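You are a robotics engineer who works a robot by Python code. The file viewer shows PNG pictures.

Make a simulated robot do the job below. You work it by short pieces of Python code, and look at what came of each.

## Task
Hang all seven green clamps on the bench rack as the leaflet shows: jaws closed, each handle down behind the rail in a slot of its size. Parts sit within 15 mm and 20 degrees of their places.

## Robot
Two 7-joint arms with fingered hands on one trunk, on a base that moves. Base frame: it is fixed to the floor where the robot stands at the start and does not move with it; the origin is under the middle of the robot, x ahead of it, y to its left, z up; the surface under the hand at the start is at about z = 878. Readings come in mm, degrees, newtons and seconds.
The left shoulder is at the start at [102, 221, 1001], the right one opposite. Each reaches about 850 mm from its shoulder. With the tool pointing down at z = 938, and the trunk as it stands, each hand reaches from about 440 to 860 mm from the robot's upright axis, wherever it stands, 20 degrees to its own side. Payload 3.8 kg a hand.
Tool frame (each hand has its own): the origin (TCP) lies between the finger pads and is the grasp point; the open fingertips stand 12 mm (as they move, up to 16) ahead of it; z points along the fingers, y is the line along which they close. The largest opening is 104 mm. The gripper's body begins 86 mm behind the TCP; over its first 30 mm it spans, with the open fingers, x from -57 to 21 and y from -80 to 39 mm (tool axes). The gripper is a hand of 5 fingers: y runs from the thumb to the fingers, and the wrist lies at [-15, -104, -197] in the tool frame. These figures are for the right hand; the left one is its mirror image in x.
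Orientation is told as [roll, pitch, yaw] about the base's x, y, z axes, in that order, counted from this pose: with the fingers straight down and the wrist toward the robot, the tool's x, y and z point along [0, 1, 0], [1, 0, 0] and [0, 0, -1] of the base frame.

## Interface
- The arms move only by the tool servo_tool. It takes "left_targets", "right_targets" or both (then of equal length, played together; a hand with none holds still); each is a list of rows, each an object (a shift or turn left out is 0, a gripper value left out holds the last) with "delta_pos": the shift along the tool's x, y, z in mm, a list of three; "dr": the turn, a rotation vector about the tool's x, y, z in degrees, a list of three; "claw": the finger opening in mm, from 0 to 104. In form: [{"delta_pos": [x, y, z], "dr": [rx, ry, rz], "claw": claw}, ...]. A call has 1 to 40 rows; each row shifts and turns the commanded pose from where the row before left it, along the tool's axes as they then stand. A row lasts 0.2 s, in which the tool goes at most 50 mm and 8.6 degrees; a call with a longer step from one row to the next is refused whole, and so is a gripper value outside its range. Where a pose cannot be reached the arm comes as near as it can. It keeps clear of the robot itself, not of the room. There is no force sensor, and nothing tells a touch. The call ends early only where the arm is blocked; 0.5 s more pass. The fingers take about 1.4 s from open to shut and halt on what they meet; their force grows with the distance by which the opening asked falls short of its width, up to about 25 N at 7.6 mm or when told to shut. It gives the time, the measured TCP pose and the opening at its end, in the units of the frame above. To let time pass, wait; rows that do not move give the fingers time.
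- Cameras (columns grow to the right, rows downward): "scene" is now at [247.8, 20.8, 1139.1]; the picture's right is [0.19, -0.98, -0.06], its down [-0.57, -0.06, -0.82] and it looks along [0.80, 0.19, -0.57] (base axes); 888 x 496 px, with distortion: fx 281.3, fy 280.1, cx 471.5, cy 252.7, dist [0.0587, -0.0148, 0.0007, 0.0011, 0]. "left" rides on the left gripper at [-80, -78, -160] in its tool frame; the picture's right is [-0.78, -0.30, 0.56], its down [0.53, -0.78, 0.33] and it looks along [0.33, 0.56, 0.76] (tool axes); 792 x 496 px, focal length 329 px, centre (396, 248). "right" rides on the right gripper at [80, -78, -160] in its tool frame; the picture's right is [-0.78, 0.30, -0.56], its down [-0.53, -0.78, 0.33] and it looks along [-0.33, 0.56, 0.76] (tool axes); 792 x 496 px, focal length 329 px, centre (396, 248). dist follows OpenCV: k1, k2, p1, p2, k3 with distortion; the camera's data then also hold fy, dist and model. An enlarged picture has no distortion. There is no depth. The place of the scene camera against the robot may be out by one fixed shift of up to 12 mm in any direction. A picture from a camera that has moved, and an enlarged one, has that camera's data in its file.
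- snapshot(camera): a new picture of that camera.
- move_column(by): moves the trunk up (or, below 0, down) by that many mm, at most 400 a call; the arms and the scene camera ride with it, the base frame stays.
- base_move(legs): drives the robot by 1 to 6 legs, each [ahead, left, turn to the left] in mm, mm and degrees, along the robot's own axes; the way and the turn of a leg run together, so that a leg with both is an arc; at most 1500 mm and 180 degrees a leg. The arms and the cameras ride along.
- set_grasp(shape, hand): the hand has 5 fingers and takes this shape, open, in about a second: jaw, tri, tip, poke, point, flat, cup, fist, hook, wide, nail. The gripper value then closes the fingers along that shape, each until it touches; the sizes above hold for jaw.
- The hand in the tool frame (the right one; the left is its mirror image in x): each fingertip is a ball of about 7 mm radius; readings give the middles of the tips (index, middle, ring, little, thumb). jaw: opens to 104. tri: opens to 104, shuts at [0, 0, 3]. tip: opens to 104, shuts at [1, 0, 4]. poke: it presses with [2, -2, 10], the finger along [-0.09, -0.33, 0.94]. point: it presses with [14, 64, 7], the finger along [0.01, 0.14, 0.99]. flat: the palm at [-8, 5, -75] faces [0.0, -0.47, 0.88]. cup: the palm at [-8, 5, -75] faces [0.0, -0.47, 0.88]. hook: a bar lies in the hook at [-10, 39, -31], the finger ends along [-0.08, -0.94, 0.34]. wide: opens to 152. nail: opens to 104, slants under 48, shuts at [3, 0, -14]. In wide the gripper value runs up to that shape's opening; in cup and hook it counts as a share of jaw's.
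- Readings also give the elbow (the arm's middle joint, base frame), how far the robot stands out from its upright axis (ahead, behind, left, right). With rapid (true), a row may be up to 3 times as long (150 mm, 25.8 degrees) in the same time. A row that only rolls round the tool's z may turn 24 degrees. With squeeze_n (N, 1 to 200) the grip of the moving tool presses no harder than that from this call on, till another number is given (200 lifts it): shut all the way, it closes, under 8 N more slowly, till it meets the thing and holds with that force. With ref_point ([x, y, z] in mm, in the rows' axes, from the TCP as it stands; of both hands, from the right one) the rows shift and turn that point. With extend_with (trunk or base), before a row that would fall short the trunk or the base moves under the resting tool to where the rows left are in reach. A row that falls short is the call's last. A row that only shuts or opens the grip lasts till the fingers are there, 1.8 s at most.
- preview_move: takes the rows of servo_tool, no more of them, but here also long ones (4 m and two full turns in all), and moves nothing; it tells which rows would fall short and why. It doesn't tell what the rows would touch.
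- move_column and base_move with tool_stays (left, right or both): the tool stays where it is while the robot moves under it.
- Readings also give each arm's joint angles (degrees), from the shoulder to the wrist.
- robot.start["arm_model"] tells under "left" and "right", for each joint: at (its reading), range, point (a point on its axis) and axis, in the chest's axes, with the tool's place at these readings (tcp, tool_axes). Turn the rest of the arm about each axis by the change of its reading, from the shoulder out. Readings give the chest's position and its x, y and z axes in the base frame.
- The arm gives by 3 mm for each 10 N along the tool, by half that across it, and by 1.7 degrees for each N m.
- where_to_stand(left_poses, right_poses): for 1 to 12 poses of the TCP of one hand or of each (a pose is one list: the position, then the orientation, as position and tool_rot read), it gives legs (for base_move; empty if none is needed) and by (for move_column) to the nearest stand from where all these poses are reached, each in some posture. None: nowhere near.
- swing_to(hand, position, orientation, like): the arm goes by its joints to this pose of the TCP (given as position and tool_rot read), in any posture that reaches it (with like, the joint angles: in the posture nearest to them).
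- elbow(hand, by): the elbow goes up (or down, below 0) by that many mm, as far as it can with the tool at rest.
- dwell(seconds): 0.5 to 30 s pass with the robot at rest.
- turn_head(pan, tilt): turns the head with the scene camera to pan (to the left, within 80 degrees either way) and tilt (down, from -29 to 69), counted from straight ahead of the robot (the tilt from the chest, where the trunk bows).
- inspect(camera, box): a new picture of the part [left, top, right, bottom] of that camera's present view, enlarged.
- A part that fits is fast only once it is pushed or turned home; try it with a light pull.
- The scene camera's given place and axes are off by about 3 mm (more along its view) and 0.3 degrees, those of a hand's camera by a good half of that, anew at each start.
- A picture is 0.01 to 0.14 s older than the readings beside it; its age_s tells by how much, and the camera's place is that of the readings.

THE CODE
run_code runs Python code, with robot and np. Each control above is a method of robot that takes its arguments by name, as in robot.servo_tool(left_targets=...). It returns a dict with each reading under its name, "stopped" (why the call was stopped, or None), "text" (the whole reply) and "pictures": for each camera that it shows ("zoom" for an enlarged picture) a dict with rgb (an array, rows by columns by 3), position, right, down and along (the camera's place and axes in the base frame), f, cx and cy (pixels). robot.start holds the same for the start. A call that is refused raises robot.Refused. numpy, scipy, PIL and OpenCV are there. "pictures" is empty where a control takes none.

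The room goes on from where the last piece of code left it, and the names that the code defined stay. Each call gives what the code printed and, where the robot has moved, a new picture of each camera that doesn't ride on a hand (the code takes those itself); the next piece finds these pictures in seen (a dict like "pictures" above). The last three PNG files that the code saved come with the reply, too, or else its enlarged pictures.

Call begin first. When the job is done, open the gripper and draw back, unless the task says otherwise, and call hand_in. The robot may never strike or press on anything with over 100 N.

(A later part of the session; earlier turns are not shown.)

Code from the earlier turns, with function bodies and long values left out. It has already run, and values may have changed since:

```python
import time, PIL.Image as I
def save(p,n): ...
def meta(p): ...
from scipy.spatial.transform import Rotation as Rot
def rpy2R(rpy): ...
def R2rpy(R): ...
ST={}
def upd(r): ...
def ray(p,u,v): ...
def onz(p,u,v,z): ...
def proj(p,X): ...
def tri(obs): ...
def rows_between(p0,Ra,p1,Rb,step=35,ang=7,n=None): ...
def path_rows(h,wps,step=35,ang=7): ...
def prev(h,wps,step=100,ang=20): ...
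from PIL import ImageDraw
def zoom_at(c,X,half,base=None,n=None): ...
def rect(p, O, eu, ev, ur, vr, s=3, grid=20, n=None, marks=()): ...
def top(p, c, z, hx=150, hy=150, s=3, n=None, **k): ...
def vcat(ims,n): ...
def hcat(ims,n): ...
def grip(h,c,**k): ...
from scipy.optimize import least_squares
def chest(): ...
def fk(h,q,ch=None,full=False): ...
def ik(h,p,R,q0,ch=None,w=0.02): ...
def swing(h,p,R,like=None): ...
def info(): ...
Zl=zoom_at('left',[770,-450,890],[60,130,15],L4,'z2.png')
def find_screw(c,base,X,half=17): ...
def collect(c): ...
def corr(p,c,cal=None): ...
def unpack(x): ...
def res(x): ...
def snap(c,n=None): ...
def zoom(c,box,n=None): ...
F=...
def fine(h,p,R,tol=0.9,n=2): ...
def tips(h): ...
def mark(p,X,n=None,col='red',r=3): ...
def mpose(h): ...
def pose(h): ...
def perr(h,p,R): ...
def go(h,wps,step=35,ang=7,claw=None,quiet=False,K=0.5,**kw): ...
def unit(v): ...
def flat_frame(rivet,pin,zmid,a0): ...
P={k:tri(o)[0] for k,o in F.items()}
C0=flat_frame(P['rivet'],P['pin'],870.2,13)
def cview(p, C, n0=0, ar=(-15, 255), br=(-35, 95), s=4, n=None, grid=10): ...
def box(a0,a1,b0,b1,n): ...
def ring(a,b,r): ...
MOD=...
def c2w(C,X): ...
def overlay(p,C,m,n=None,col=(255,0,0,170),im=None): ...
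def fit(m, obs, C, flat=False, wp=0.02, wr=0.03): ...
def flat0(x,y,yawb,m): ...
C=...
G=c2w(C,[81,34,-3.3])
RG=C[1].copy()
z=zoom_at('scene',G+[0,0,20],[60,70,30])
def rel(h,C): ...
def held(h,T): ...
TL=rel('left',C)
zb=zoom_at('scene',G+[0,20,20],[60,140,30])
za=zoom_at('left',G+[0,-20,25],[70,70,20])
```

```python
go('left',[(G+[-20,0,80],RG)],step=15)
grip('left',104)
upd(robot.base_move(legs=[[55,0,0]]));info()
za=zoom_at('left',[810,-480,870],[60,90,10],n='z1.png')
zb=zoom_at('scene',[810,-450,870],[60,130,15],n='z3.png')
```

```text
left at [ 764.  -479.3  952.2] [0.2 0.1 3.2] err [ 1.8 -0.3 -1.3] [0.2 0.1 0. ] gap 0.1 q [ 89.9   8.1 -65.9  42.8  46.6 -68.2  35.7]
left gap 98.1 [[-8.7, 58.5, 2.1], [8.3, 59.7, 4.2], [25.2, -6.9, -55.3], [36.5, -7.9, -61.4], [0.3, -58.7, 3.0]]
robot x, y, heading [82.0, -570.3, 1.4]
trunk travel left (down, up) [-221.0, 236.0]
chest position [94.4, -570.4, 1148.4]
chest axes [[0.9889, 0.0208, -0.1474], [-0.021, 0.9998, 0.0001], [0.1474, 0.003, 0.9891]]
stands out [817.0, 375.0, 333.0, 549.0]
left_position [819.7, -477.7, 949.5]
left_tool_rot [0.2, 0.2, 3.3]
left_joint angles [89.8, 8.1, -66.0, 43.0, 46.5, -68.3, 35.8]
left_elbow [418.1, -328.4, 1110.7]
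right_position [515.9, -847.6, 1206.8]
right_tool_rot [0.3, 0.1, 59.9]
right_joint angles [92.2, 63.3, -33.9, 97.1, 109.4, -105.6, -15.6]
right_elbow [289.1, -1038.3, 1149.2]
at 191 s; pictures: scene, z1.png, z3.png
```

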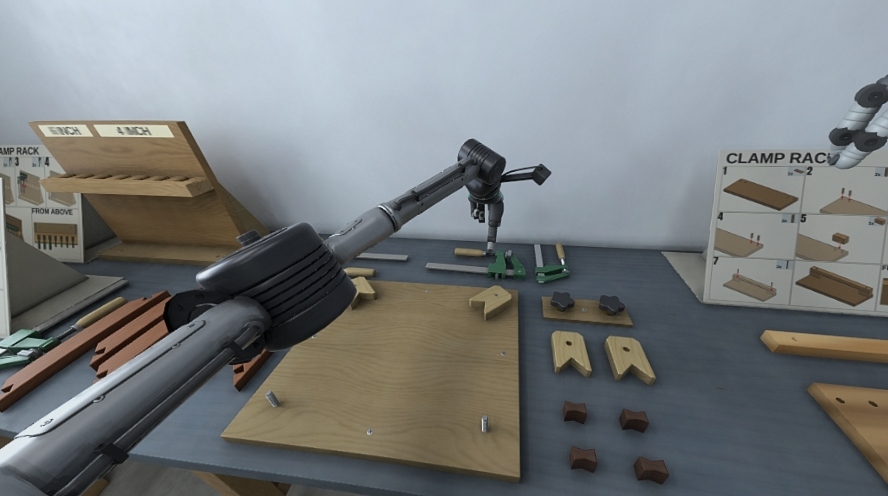

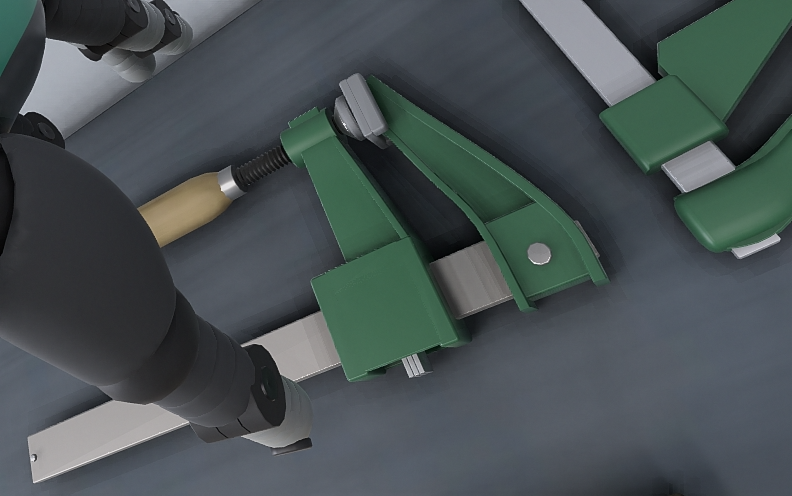

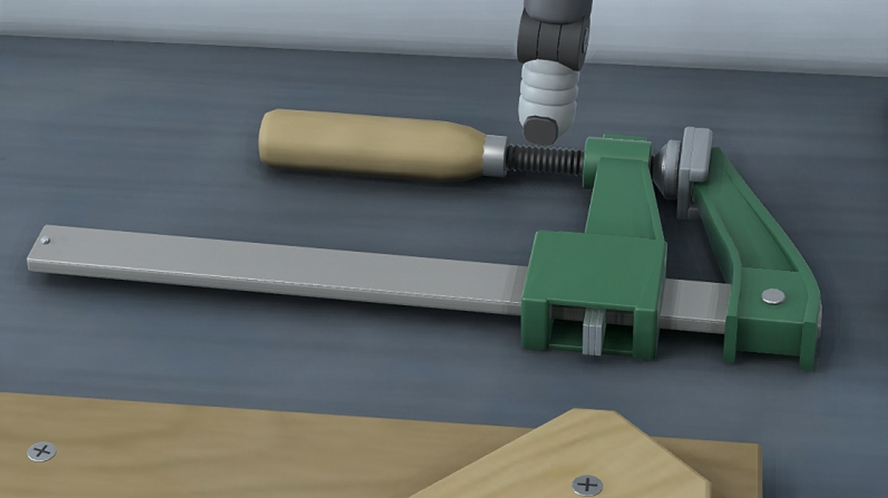

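```python
print('wall',onz(zb,10,37,860.3),onz(zb,880,76,860.3))
C=fit('L',[(zb,'rivet',773,296),(zb,'pin',45,240),(za,'rivet',539,253),(za,'pin',34,457),(za,'bil',312,279),(za,'bol',349,380)],C,flat=True)
def Rz(d): return Rot.from_euler('z',d,degrees=True).as_matrix()
def Rx(d): return Rot.from_euler('x',d,degrees=True).as_matrix()
def Ry(d): return Rot.from_euler('y',d,degrees=True).as_matrix()
def ctips(h,C): return (tips(h)-C[0])@C[1]
def hold(h,n=3,**k): return upd(robot.servo_tool(**{h+'_targets':[{'delta_pos':[0,0,0]}]*n},**k))
G=c2w(C,[86.7,2.5,-3.5]);RG=C[1]@Rz(-10);print(G,R2rpy(RG))
go('left',[(G+[0,0,45],RG)],step=15,claw=48);go('left',[(G+[0,0,22],RG)],step=8);fine('left',G+[0,0,22],RG)
print(ctips('left',C))
go('left',[(G,RG)],step=7)
print(ctips('left',C))
za=zoom_at('left',G,[45,45,20]);overlay(za,C,'L','z1.png',im=mark(za,tips('left')))
grip('left',0);hold('left');print(ST['left_finger_gap'],ctips('left',C))
za=zoom_at('left',G,[45,45,20]);overlay(za,C,'L','z2.png',im=mark(za,tips('left')))
zb=zoom_at('scene',G+[0,0,10],[40,50,20]);overlay(zb,C,'L','z3.png');
```

```text
wall [ 921.1 -259.1  860.3] [ 941.8 -578.2  860.3]
fit resid [0.7 0.9 0.4 0.5 0.8 0.7] change [30.6  0.5 -2.9]
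[ 785.4 -474.5  873.7] [ 0.   0.  10.3]
left at [ 783.5 -475.5  920.5] [ 0.  -0.1 10.1] err [-1.9 -1.   1.8] [ 0.  -0.1 -0.2] gap 46.6 q [ 84.   15.2 -68.   60.1  40.2 -74.2  51.6]
left at [ 785.4 -473.2  898. ] [ 0.  -0.1 10. ] err [-0.   1.3  2.3] [ 0.  -0.1 -0.3] gap 47.0 q [ 82.   15.1 -68.4  59.3  39.  -71.9  52. ]
left fine [ 785.  -474.5  896. ] [ 0.   0.  10.7] err [-0.4  0.   0.3] [0.  0.  0.4] q [ 82.   14.9 -68.5  59.   38.7 -72.1  52.5]
[[ 84.1  34.3 -21.2]
 [101.7  31.4 -21.9]
 [110.3  -9.  -80.9]
 [121.2 -11.9 -87. ]
 [ 81.2 -28.8 -22.4]]
left at [ 785.  -474.7  873.8] [ 0.   0.  10.6] err [-0.4 -0.2  0.1] [0.  0.  0.3] gap 47.0 q [ 80.2  14.3 -68.9  57.5  37.5 -69.8  52.9]
[[ 84.   34.2   0.9]
 [101.6  31.4   0.2]
 [110.2  -8.9 -58.8]
 [121.1 -11.9 -64.9]
 [ 81.1 -28.8  -0.2]]
left gap 29.0 [[-8.8, 23.8, 3.7], [8.5, 15.3, 4.2], [25.2, -6.9, -55.3], [36.5, -7.9, -61.4], [-0.1, -26.3, 3.6]]
24.4 [[ 81.3  23.6   0.9]
 [ 98.1  13.7   0.5]
 [110.4  -8.7 -67.6]
 [121.2 -10.7 -73.8]
 [ 83.3 -21.2  -0.8]]
at 202 s; pictures: scene, z1.png, z2.png, z3.png
```

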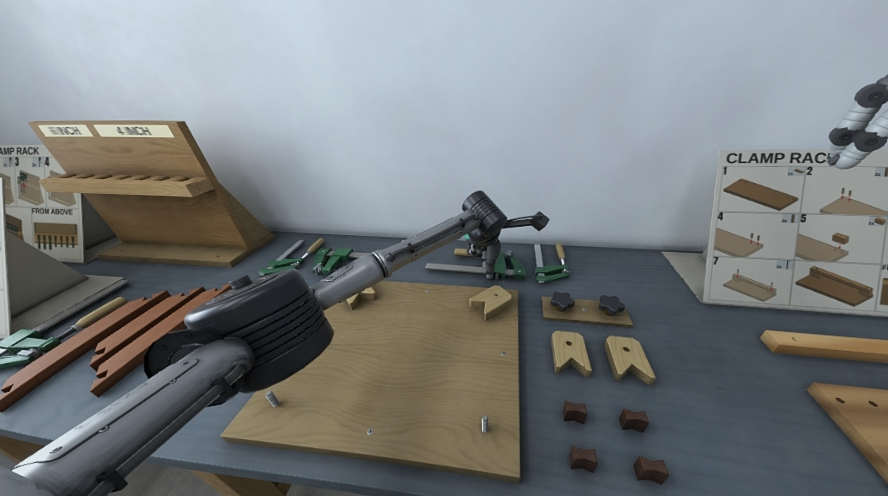

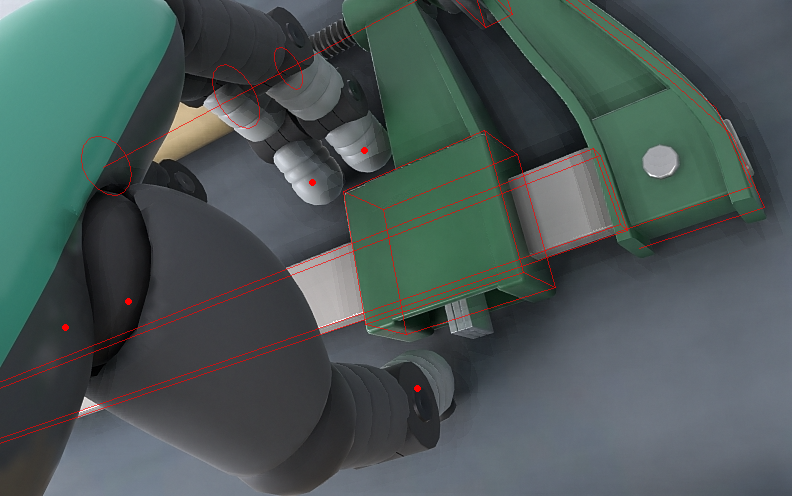

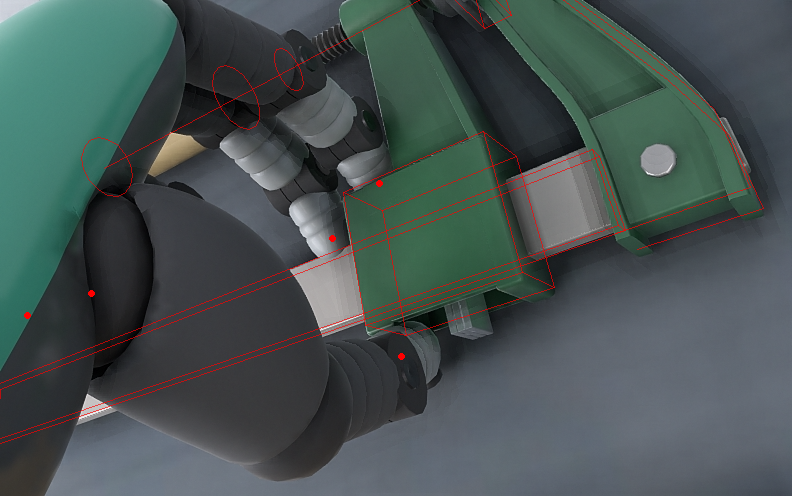

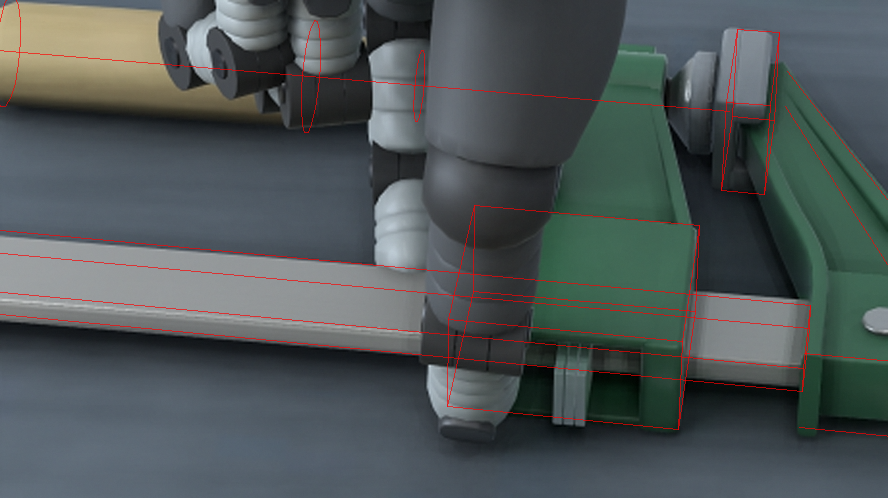

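```python
hold('left');TL=rel('left',C)
go('left',[(G+[0,0,25],RG)],step=5)
print(ST['left_fingertips'])
zb=zoom_at('scene',G+[30,30,25],[60,140,30]);overlay(zb,held('left',TL),'L','z1.png')
za=zoom_at('left',G+[30,-20,25],[70,70,20]);overlay(za,held('left',TL),'L','z2.png');
```

```text
left at [ 786.6 -472.8  900. ] [ 0.1  0.3 10.2] err [1.2 1.7 1.3] [ 0.   0.3 -0.1] gap 21.1 q [ 82.1  14.5 -67.5  58.4  38.7 -72.5  51.1]
[[-8.2, 21.1, 3.7], [8.9, 14.5, 4.0], [24.7, -5.1, -65.4], [37.3, -6.0, -69.6], [0.5, -22.4, 2.5]]
at 209 s; pictures: scene, z1.png, z2.png
```

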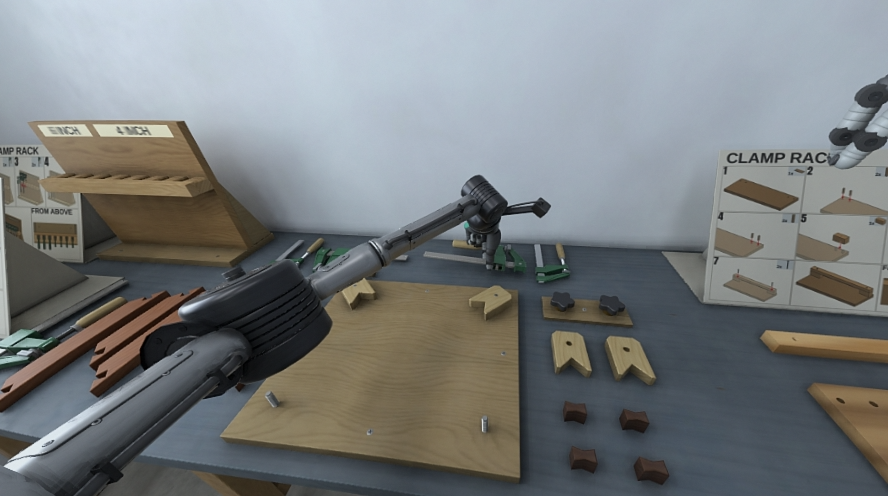

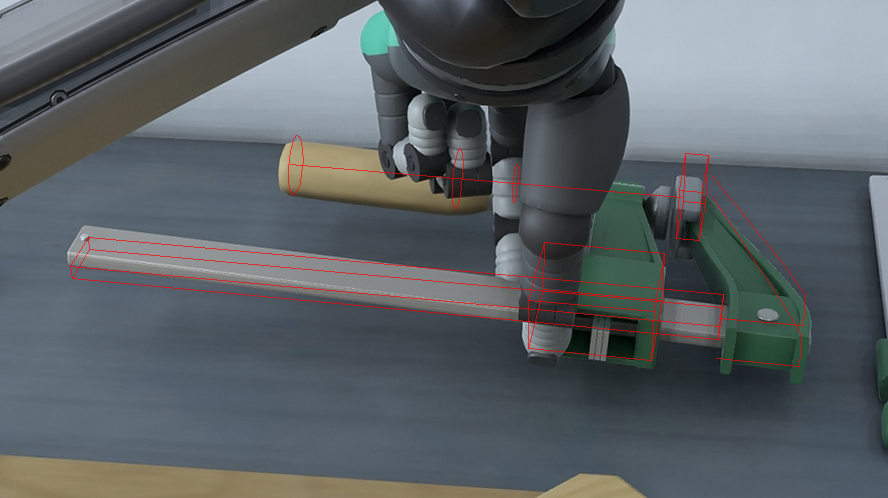

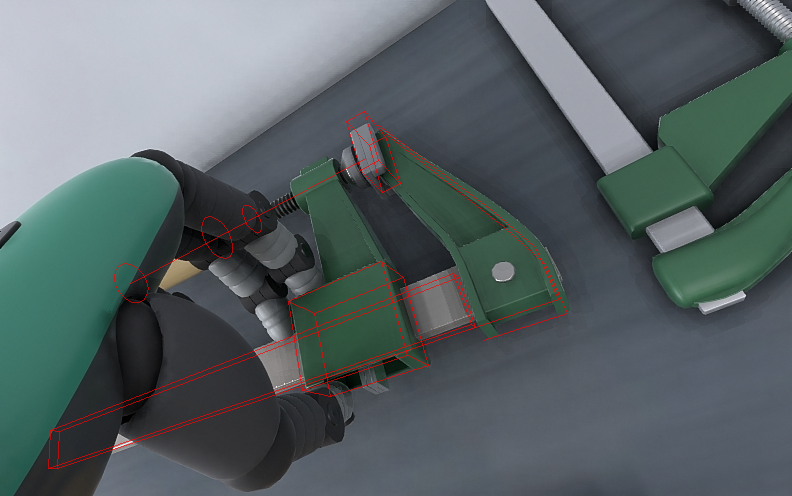

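```python
upd(robot.dwell(seconds=5))
print(ST['left_finger_gap'],ST['left_fingertips'])
zb2=zoom_at('scene',G+[30,30,25],[60,140,30]);overlay(zb2,held('left',TL),'L','z1.png')
I.blend(I.fromarray(zb['rgb']),I.fromarray(zb2['rgb']).resize(I.fromarray(zb['rgb']).size),.5).save('z2.png')
```

```text
20.5 [[-8.2, 21.1, 3.7], [8.6, 14.4, 5.1], [24.7, -5.1, -65.4], [37.3, -6.0, -69.6], [2.0, -23.2, 3.1]]
at 216 s; pictures: scene, z1.png, z2.png
```

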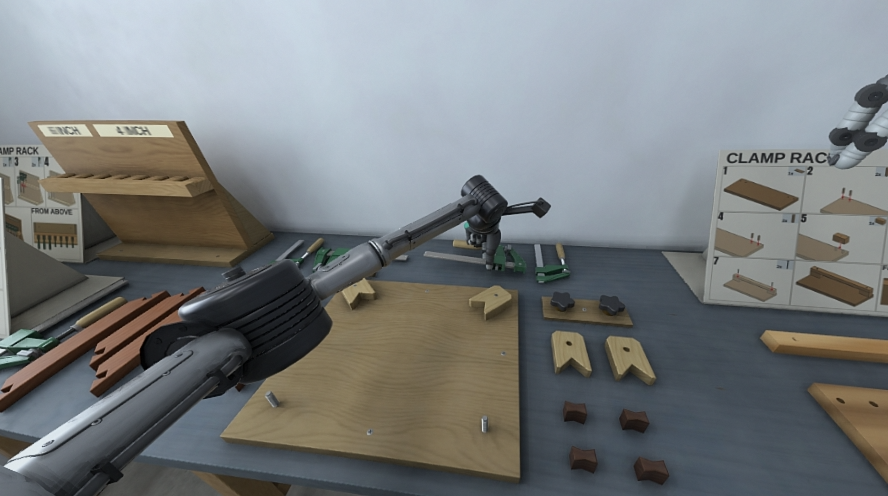

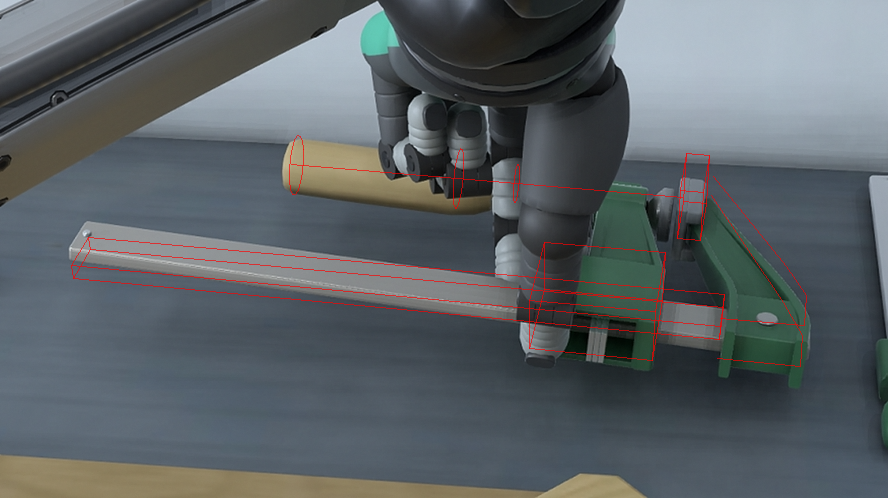

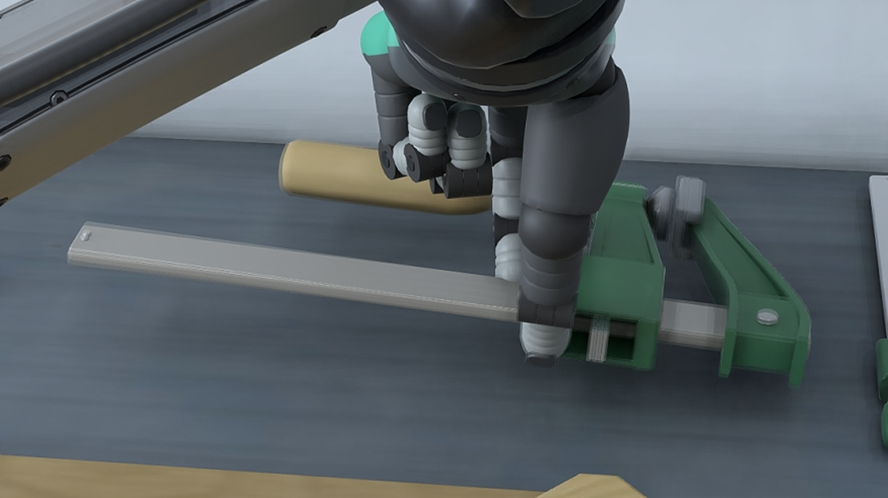

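```python
go('left',[(G+[0,0,0.5],RG)],step=5)
grip('left',44);hold('left')
go('left',[(G+[0,0,50],RG)],step=12)
za=zoom_at('left',[810,-480,870],[60,90,10],n='z1.png')
zb=zoom_at('scene',[810,-450,870],[60,130,15],n='z3.png')
# handover study: clamp upright, yaw psi of b
def upright(p,psi=0,tilt=0):
    B=np.array([np.cos(np.radians(psi)),np.sin(np.radians(psi)),0]);A=np.array([0,0,-1.]);return np.array(p,float),np.stack([A,B,np.cross(A,B)],1)@Rz(tilt)
def gB(C,a=10,b=14,lean=20):
    # right hand pinch on the head: y=-n, z=a leaned toward +b
    z=np.array([np.cos(np.radians(lean)),np.sin(np.radians(lean)),0]);y=np.array([0,0,-1.]);Rl=np.stack([np.cross(y,z),y,z],1)
    return c2w(C,[a,b,0]),C[1]@Rl
for pos in [(560,-570,1200),(520,-570,1180),(600,-570,1170)]:
  for psi in [0,-20,-40]:
    Ch=upright(pos,psi)
    pa,Ra=c2w(Ch,[84,2.5,-3.5]),Ch[1]@Rz(-16);pb,Rb=gB(Ch)
    qa,ea=ik('left',pa,Ra,ST['left_joint angles']);qb,eb=ik('right',pb,Rb,ST['right_joint angles'])
    print(pos,psi,qa,round(ea,1),qb,round(eb,1),fk('left',qa,full=True)[2][3])
```

```text
left at [ 785.1 -474.1  874.5] [-0.3 -0.4 10.2] err [-0.3  0.4  0.3] [-0.2 -0.4 -0.1] gap 20.8 q [ 79.9  14.9 -69.2  58.6  37.7 -69.3  53.2]
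left gap 44.3 [[-8.3, 28.9, 3.8], [9.4, 28.7, 4.4], [25.4, -5.8, -56.5], [35.8, -7.5, -64.6], [-0.5, -30.2, 3.7]]
left at [ 785.7 -474.3  924.2] [ 0.2  0.2 10.2] err [0.3 0.2 0.5] [ 0.2  0.2 -0.1] gap 44.5 q [ 83.8  14.4 -66.7  58.8  39.7 -74.5  50.4]
(560, -570, 1200) 0 [ 29.7  16.9 -11.8 126.7  58.8 -63.7  86.4] 0.0 [ 99.1  26.8 -49.9  93.9  91.3 -89.  -27.7] 0.0 [ 254.2 -268.3  892.2]
(560, -570, 1200) -20 [ 40.4  21.3 -14.5 109.6  87.7 -67.9  67. ] 0.0 [101.9  27.7 -53.2  99.7  80.7 -90.5  -5.7] 0.0 [ 294.4 -247.3  925.9]
(560, -570, 1200) -40 [ 52.1  16.3 -17.4  88.9 103.  -83.7  51. ] 0.0 [105.3  25.5 -56.9 101.9  71.2 -97.3  14.9] 0.0 [ 340.9 -272.3  958.8]
(520, -570, 1180) 0 [ 19.7  14.1  -9.4 134.9  56.1 -65.7  84.1] 0.0 [ 95.8  30.6 -49.  105.2  91.3 -88.1 -21.1] 0.0 [ 209.9 -282.1  870.4]
(520, -570, 1180) -20 [ 31.3  21.6 -11.8 118.8  85.6 -68.   67.9] 0.0 [ 99.1  30.7 -52.3 110.3  80.6 -91.2   0.9] 0.0 [ 257.9 -245.6  902.8]
(520, -570, 1180) -40 [ 43.7  19.1 -16.6  99.7 102.9 -81.4  52.9] 0.0 [103.   27.8 -56.1 111.9  71.7 -99.5  21.6] 0.0 [ 309.2 -258.8  932.8]
(600, -570, 1170) 0 [ 32.3  21.  -16.2 117.2  63.4 -55.1  81.2] 0.0 [ 96.5  25.6 -51.8  88.1  88.9 -86.  -34. ] 0.0 [ 262.4 -250.6  903.2]
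(600, -570, 1170) -20 [ 42.8  19.5 -16.5  99.   89.7 -66.8  58.3] 0.0 [ 98.5  26.9 -55.1  94.8  77.6 -86.3 -11. ] 0.0 [ 305.4 -256.8  930.4]
(600, -570, 1170) -40 [ 55.7  13.2 -18.1  75.7 101.9 -85.5  42.2] 0.0 [101.5  25.1 -58.8  97.6  67.1 -92.5  10.5] 0.0 [ 355.  -287.9  970.2]
at 225 s; pictures: scene, z1.png, z3.png
```

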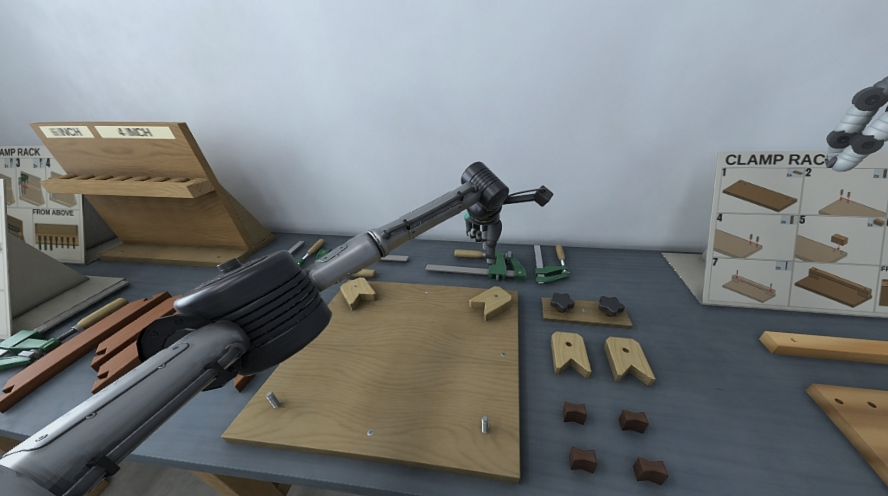

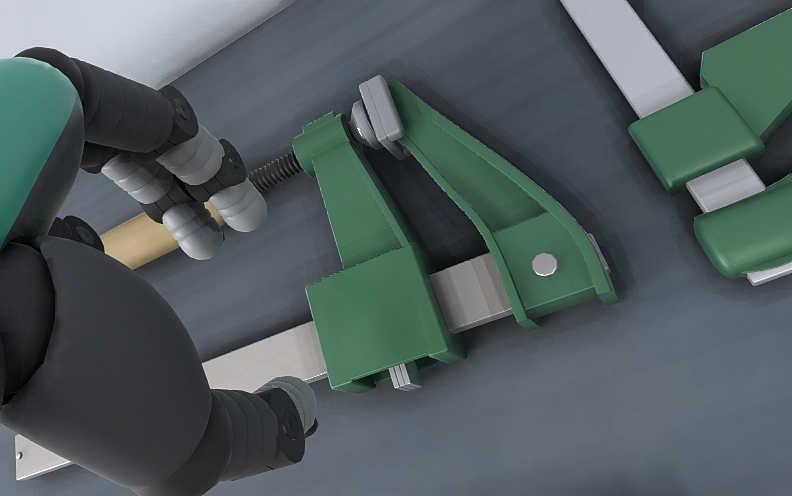

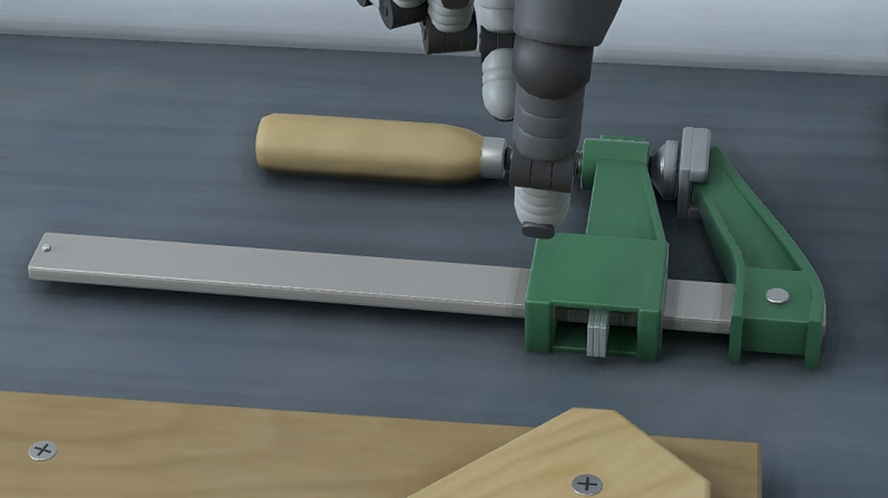

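```python
C=fit('L',[(zb,'rivet',777,295),(zb,'pin',46,248),(za,'rivet',545,264),(za,'pin',20,455),(za,'bil',307,288),(za,'bol',334,391)],C,flat=True)
G=c2w(C,[84.0,2,-3.5]);RG=C[1]@Rz(-16);print(G,R2rpy(RG))
go('left',[(G+[0,0,22],RG)],step=10,claw=47);fine('left',G+[0,0,22],RG)
go('left',[(G,RG)],step=7)
print(ctips('left',C))
grip('left',0);hold('left',5);print(ST['left_finger_gap'],ctips('left',C))
TL=rel('left',C)
go('left',[(G+[0,0,20],RG)],step=5)
print(ST['left_fingertips'])
zb=zoom_at('scene',G+[30,30,25],[60,140,30]);overlay(zb,held('left',TL),'L','z1.png')
za=zoom_at('left',G+[20,-20,20],[60,60,20]);overlay(za,held('left',TL),'L','z2.png');
```

```text
fit resid [0.1 0.5 0.8 0.7 0.1 1.2] change [-0.3 -0.9  1.1]
[ 783.1 -478.1  873.7] [ 0.   0.  17.4]
left at [ 784.5 -480.1  896.4] [ 0.1 -0.2 17.4] err [ 1.4 -2.   0.7] [ 0.2 -0.2  0. ] gap 46.8 q [ 83.5  12.3 -70.4  57.   36.9 -75.5  60. ]
left fine [ 783.9 -478.   895.7] [ 0.1 -0.2 17.3] err [0.8 0.1 0. ] [ 0.2 -0.2 -0.1] q [ 83.3  12.7 -70.3  57.6  36.9 -75.5  60.1]
left at [ 782.4 -478.   874.3] [ 0.1 -0.2 17.3] err [-0.7  0.1  0.6] [ 0.2 -0.2 -0.1] gap 46.8 q [ 81.4  12.6 -70.8  56.8  35.7 -73.5  60.7]
[[ 85.1  33.8  -0.6]
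 [100.6  29.6   0.4]
 [106.5 -11.5 -59.7]
 [116.4 -15.8 -66. ]
 [ 76.  -28.   -1. ]]
left gap 31.0 [[-8.7, 22.8, 4.2], [9.1, 16.4, 4.2], [25.2, -6.4, -55.9], [36.0, -7.8, -62.2], [0.3, -24.8, 3.3]]
26.0 [[ 82.6  24.4   0.5]
 [ 98.5  13.3  -0. ]
 [106.2 -11.3 -68.8]
 [118.1 -14.  -74. ]
 [ 78.8 -20.8  -1.7]]
left at [ 783.9 -477.2  892.3] [ 0.1  0.2 17.5] err [ 0.8  0.9 -1.4] [0.  0.2 0.1] gap 25.9 q [ 82.8  12.5 -69.6  57.   36.6 -75.5  59.7]
[[-7.3, 21.7, 3.9], [10.7, 15.1, 3.8], [24.9, -4.5, -64.6], [37.3, -4.2, -71.3], [0.2, -22.0, 1.4]]
at 237 s; pictures: scene, z1.png, z2.png
```

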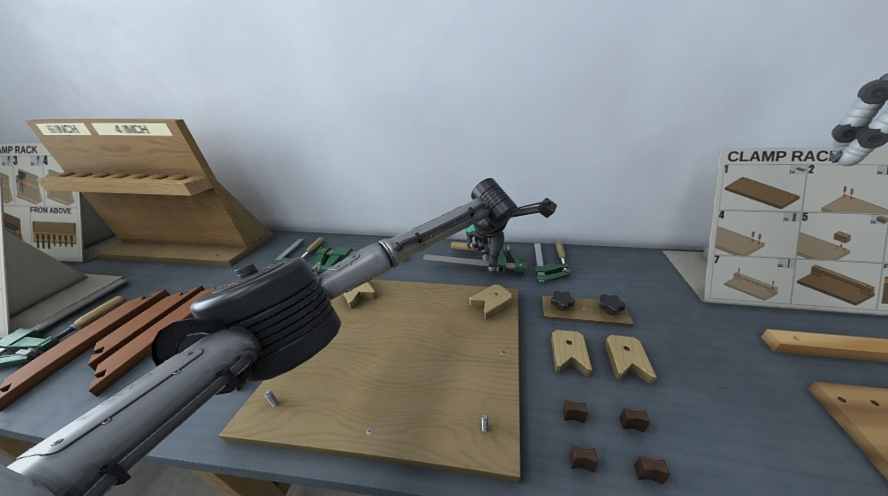

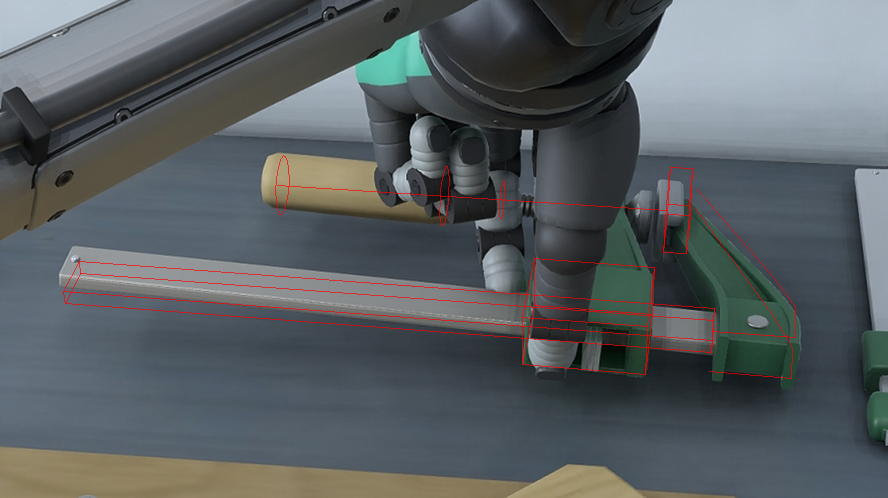

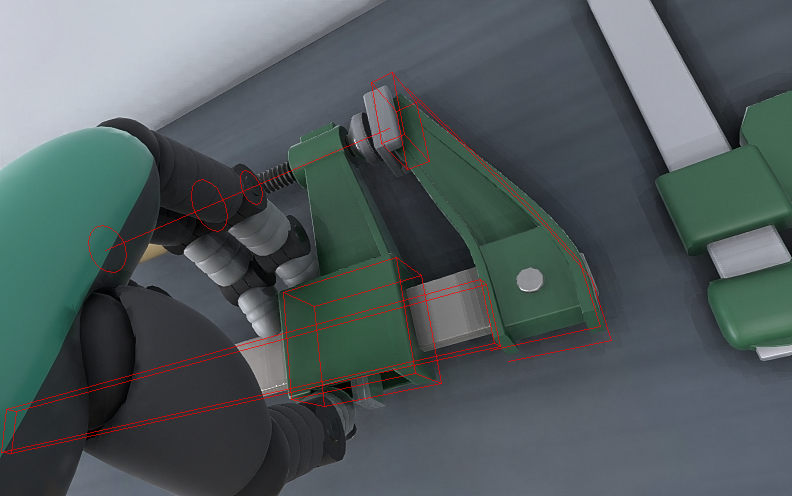

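```python
def hand_for(C,T): R=C[1]@T[1].T; return C[0]-R@T[0],R
Ru=upright([0,0,0],-20)[1]@TL[1].T
def slerp(Ra,Rb,t): return Ra@Rot.from_rotvec(t*Rot.from_matrix(Ra.T@Rb).as_rotvec()).as_matrix()
go('left',[(G+[-5,0,70],RG),([700,-500,1080],slerp(RG,Ru,0.45))],step=25,ang=5)
print(ST['left_elbow'],ST['left_finger_gap'])
upd(robot.move_column(by=180))
go('left',[([620,-560,1230],Ru)],step=25,ang=5)
info();print(ST['left_finger_gap'],ST['left_fingertips'])
upd(robot.turn_head(pan=0,tilt=20))
Ch=held('left',TL)
zb=zoom_at('scene',c2w(Ch,[120,30,0]),[50,30,130]);overlay(zb,Ch,'L','z1.png')
za=zoom_at('left',c2w(Ch,[70,30,0]),[60,10,80]);overlay(za,Ch,'L','z2.png');
```

```text
left at [ 699.5 -498.3 1078.5] [-38.7  14.6   4.5] err [-0.5  1.7 -1.5] [-0.4  0.1  0.1] gap 24.0 q [ 79.5  28.8 -42.4  81.9  69.6 -82.5  60.4]
[383.1, -220.1, 1079.5] 24.0
left at [ 619.3 -560.2 1233.2] [-90.2  15.8 -19.8] err [-0.7 -0.2  3.2] [-0.4  0.   0.1] gap 23.5 q [ 38.3  11.9 -12.5  82.4  87.7 -71.   45.8]
robot x, y, heading [81.7, -570.3, 1.4]
trunk travel left (down, up) [-401.0, 56.0]
chest position [53.9, -572.0, 1329.6]
chest axes [[0.9997, 0.021, -0.0102], [-0.021, 0.9998, 0.0001], [0.0102, 0.0001, 0.9999]]
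stands out [609.0, 374.0, 337.0, 514.0]
left_position [619.3, -560.2, 1233.2]
left_tool_rot [-90.2, 15.8, -19.8]
left_joint angles [38.3, 11.9, -12.5, 82.4, 87.7, -71.0, 45.8]
left_elbow [285.6, -294.5, 1122.0]
right_position [512.9, -847.0, 1387.8]
right_tool_rot [0.4, 0.1, 60.0]
right_joint angles [78.1, 50.8, -22.9, 90.0, 96.4, -112.9, -18.2]
right_elbow [294.0, -1005.4, 1314.9]
23.5 [[-6.5, 21.8, 2.6], [9.7, 15.1, 4.3], [24.7, -5.2, -65.5], [37.3, -4.2, -71.3], [0.8, -21.6, 2.4]]
at 250 s; pictures: scene, z1.png, z2.png
```

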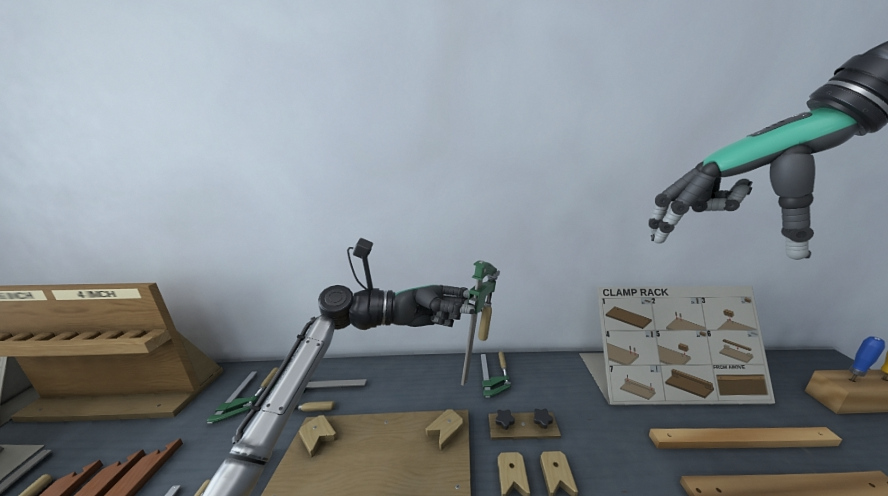

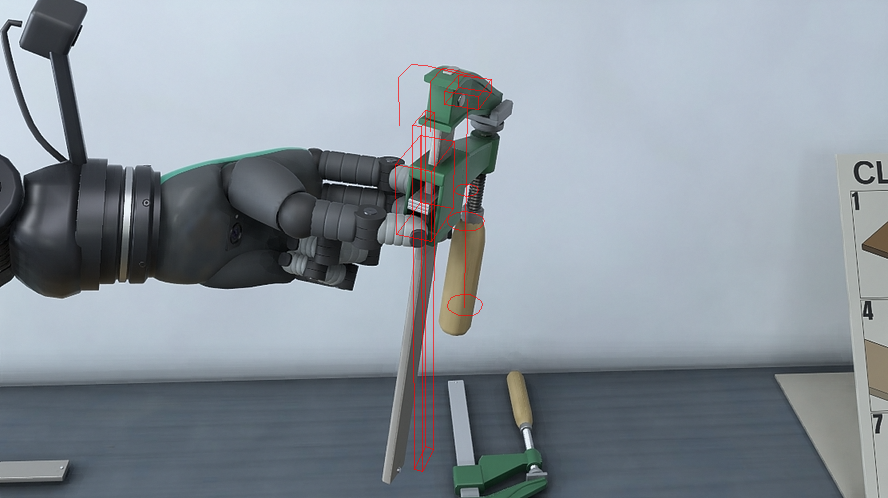

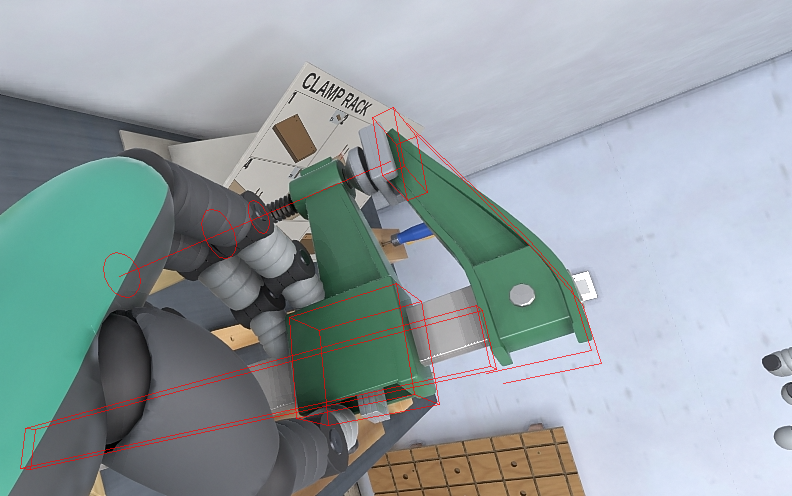

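```python
Ch=fit('L',[(zb,'rivet2',461,100),(zb,'pin2',399,469),(zb,'beo2',389,484),(zb,'tip',456,327),(zb,'clutch',416,207),(za,'rivet',522,294),(za,'bil',291,317),(za,'biu',395,276),(za,'pad',380,152)],Ch)
overlay(zb,Ch,'L','z1.png');TL=rel('left',Ch)
Ct=upright([600,-560,1290],-20)
go('left',[hand_for(Ct,TL)],step=20,ang=4)
Ch=held('left',TL)
pb,Rb=gB(Ch,14.5,21,0)
go('right',[(pb+[0,-60,90],Rb),(pb+[0,0,50],Rb)],claw=40)
zb=zoom_at('scene',c2w(Ch,[90,30,0]),[50,30,160]);overlay(zb,Ch,'L','z2.png')
zc=zoom_at('right',c2w(Ch,[70,30,0]),[60,20,90]);overlay(zc,Ch,'L','z3.png')
za=zoom_at('left',c2w(Ch,[40,30,0]),[60,10,80]);overlay(za,Ch,'L','z1.png');
```

```text
fit resid [0.8 0.3 0.6 0.2 1.2 1.  0.5 0.3 1.1] change [  6.  -13.6  -2.2   7.2   4.   -4.9]
left at [ 600.8 -554.6 1207.3] [-95.9   9.9 -16.1] err [-1.5 -0.2  0.5] [-0.2  0.1  0.1] gap 23.6 q [ 27.3  12.6 -11.3  89.3  92.6 -61.5  38.7]
right at [ 618.7 -568.2 1327.7] [-0.2  0.3 70.2] err [ 0.3 -1.2  1.7] [-0.1 -0.2  0.1] gap 39.9 q [ 89.9  16.5 -50.7  67.1  85.8 -91.  -19.9]
at 257 s; pictures: scene, z2.png, z3.png, z1.png
```

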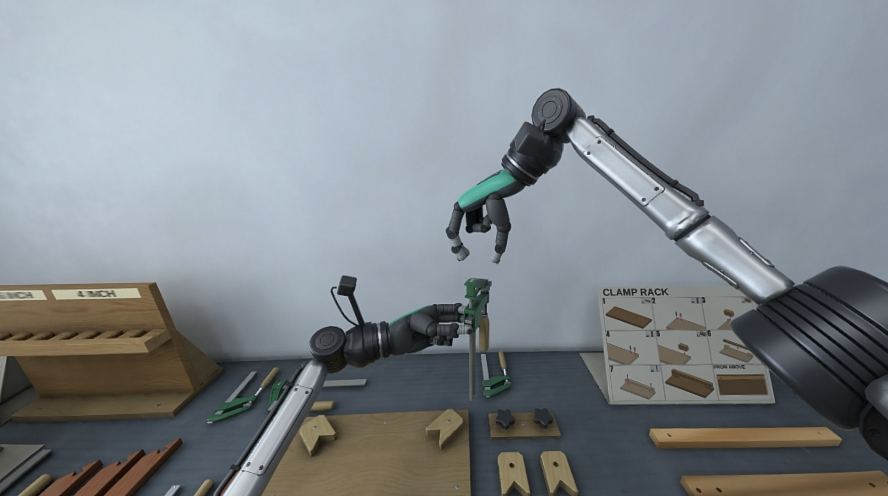

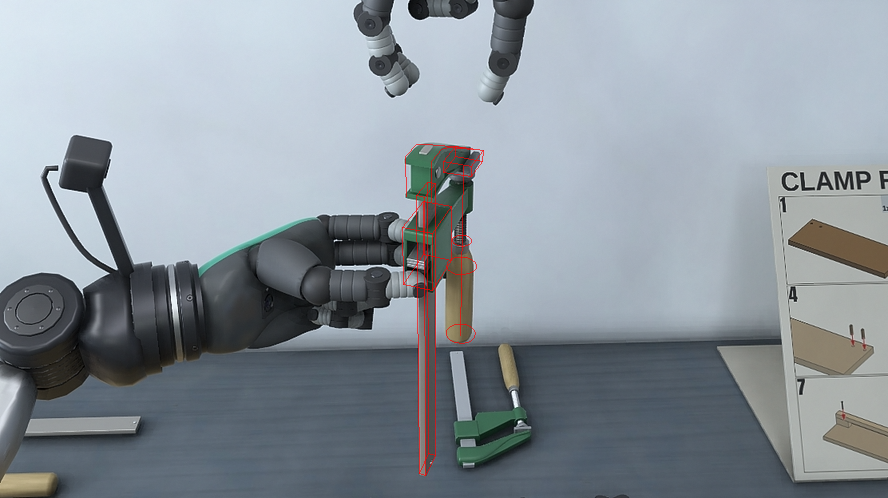

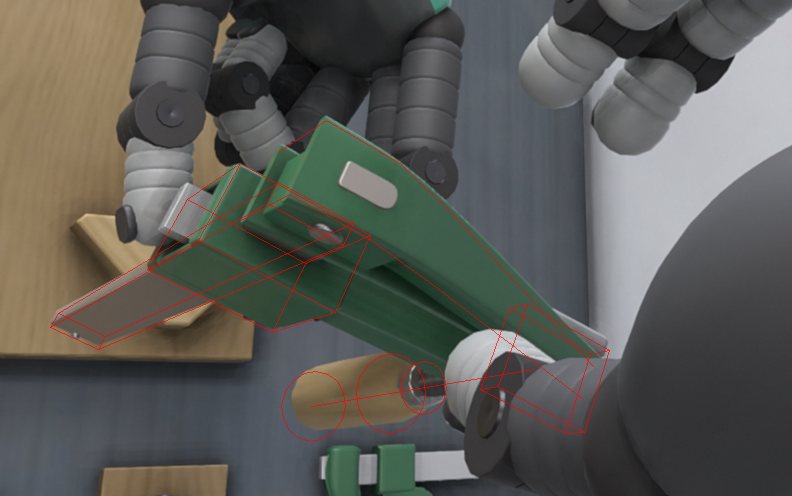

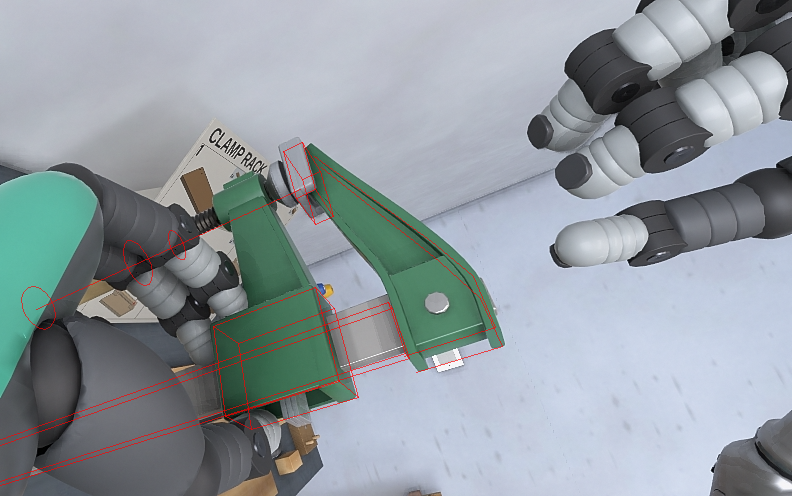

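```python
go('right',[(pb+[0,0,22],Rb)],step=12,claw=32);go('right',[(pb,Rb)],step=8);fine('right',pb,Rb)
print(ctips('right',Ch))
grip('right',0);hold('right',5);print(ST['right_finger_gap'],ctips('right',Ch))
zb=zoom_at('scene',c2w(Ch,[30,30,0]),[50,30,70]);overlay(zb,Ch,'L','z2.png')
zc=zoom_at('right',c2w(Ch,[70,30,0]),[60,20,90]);overlay(zc,Ch,'L','z3.png')
za=zoom_at('left',c2w(Ch,[30,30,0]),[50,10,60]);overlay(za,Ch,'L','z1.png');
```

```text
right at [ 619.7 -566.2 1298.4] [-0.2  0.5 70.2] err [1.3 0.8 0.4] [-0.3 -0.1  0.1] gap 31.7 q [ 86.2  17.6 -51.3  70.2  84.6 -88.8 -19.7]
right at [ 619.5 -566.3 1276. ] [-0.1  0.  69.7] err [ 1.1  0.7 -0. ] [ 0.2 -0.2 -0.4] gap 31.9 q [ 82.9  19.3 -51.4  73.5  83.7 -86.7 -19. ]
right fine [ 617.2 -567.6 1276.8] [ 0.4  0.6 70.2] err [-1.2 -0.6  0.8] [-0.2  0.5  0.1] q [ 83.2  18.9 -51.5  72.6  84.  -87.5 -19.6]
[[ 18.2  12.2 -20.9]
 [ 18.4  29.7 -22.3]
 [-40.3  45.9   6.8]
 [-48.   57.6   8. ]
 [ 17.2  20.2  24.6]]
right gap 8.4 [[9.7, 11.1, 4.5], [-7.0, 10.8, 3.9], [-24.9, -8.1, -60.0], [-36.2, -8.3, -65.5], [1.4, -13.5, 3.0]]
7.9 [[ 18.   11.8  -9.2]
 [ 18.1  27.5 -10.3]
 [-51.1  45.4   5.3]
 [-55.7  58.1   5.2]
 [ 17.1  19.1  14. ]]
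at 264 s; pictures: scene, z2.png, z3.png, z1.png
```

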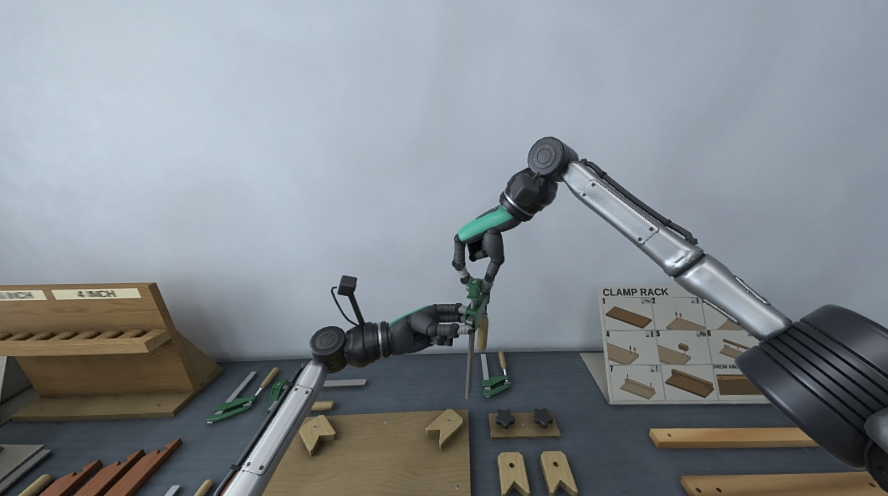

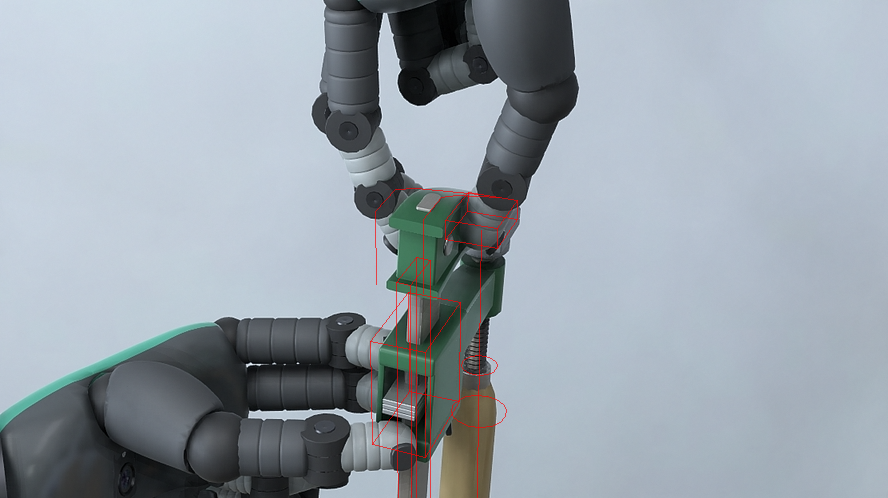

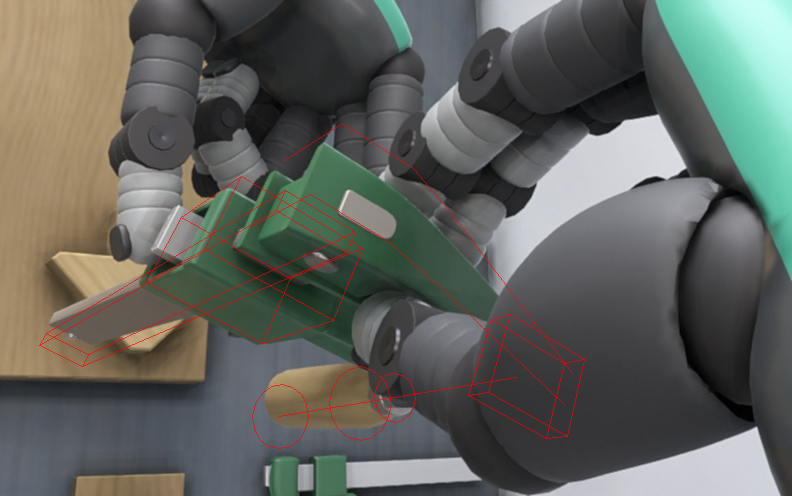

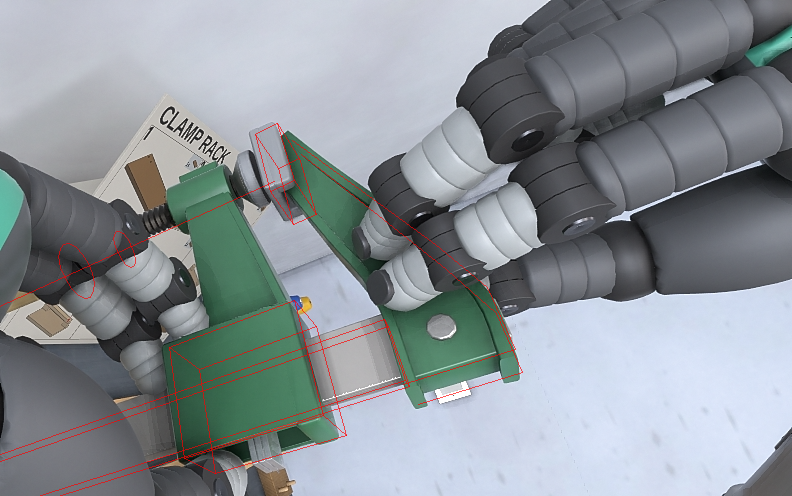

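```python
grip('left',40);hold('left',3)
zb=zoom_at('scene',c2w(Ch,[110,30,0]),[50,30,140]);overlay(zb,Ch,'L','z1.png')
upd(robot.dwell(seconds=3))
print(ST['right_finger_gap'],ctips('right',Ch))
zb=zoom_at('scene',c2w(Ch,[110,30,0]),[50,30,140]);overlay(zb,Ch,'L','z2.png')
za=zoom_at('left',c2w(Ch,[30,30,0]),[50,10,60]);overlay(za,Ch,'L','z3.png');
```

```text
left gap 46.3 [[-9.3, 36.2, 4.0], [8.8, 27.9, 3.0], [25.3, -7.2, -58.1], [36.6, -7.3, -63.8], [1.1, -28.9, 3.3]]
6.9 [[ 17.7  10.   -9.1]
 [ 17.7  28.8 -10.7]
 [-51.6  46.2   5.2]
 [-56.9  57.6   4.7]
 [ 16.9  19.2  13.4]]
at 269 s; pictures: scene, z1.png, z2.png, z3.png
```

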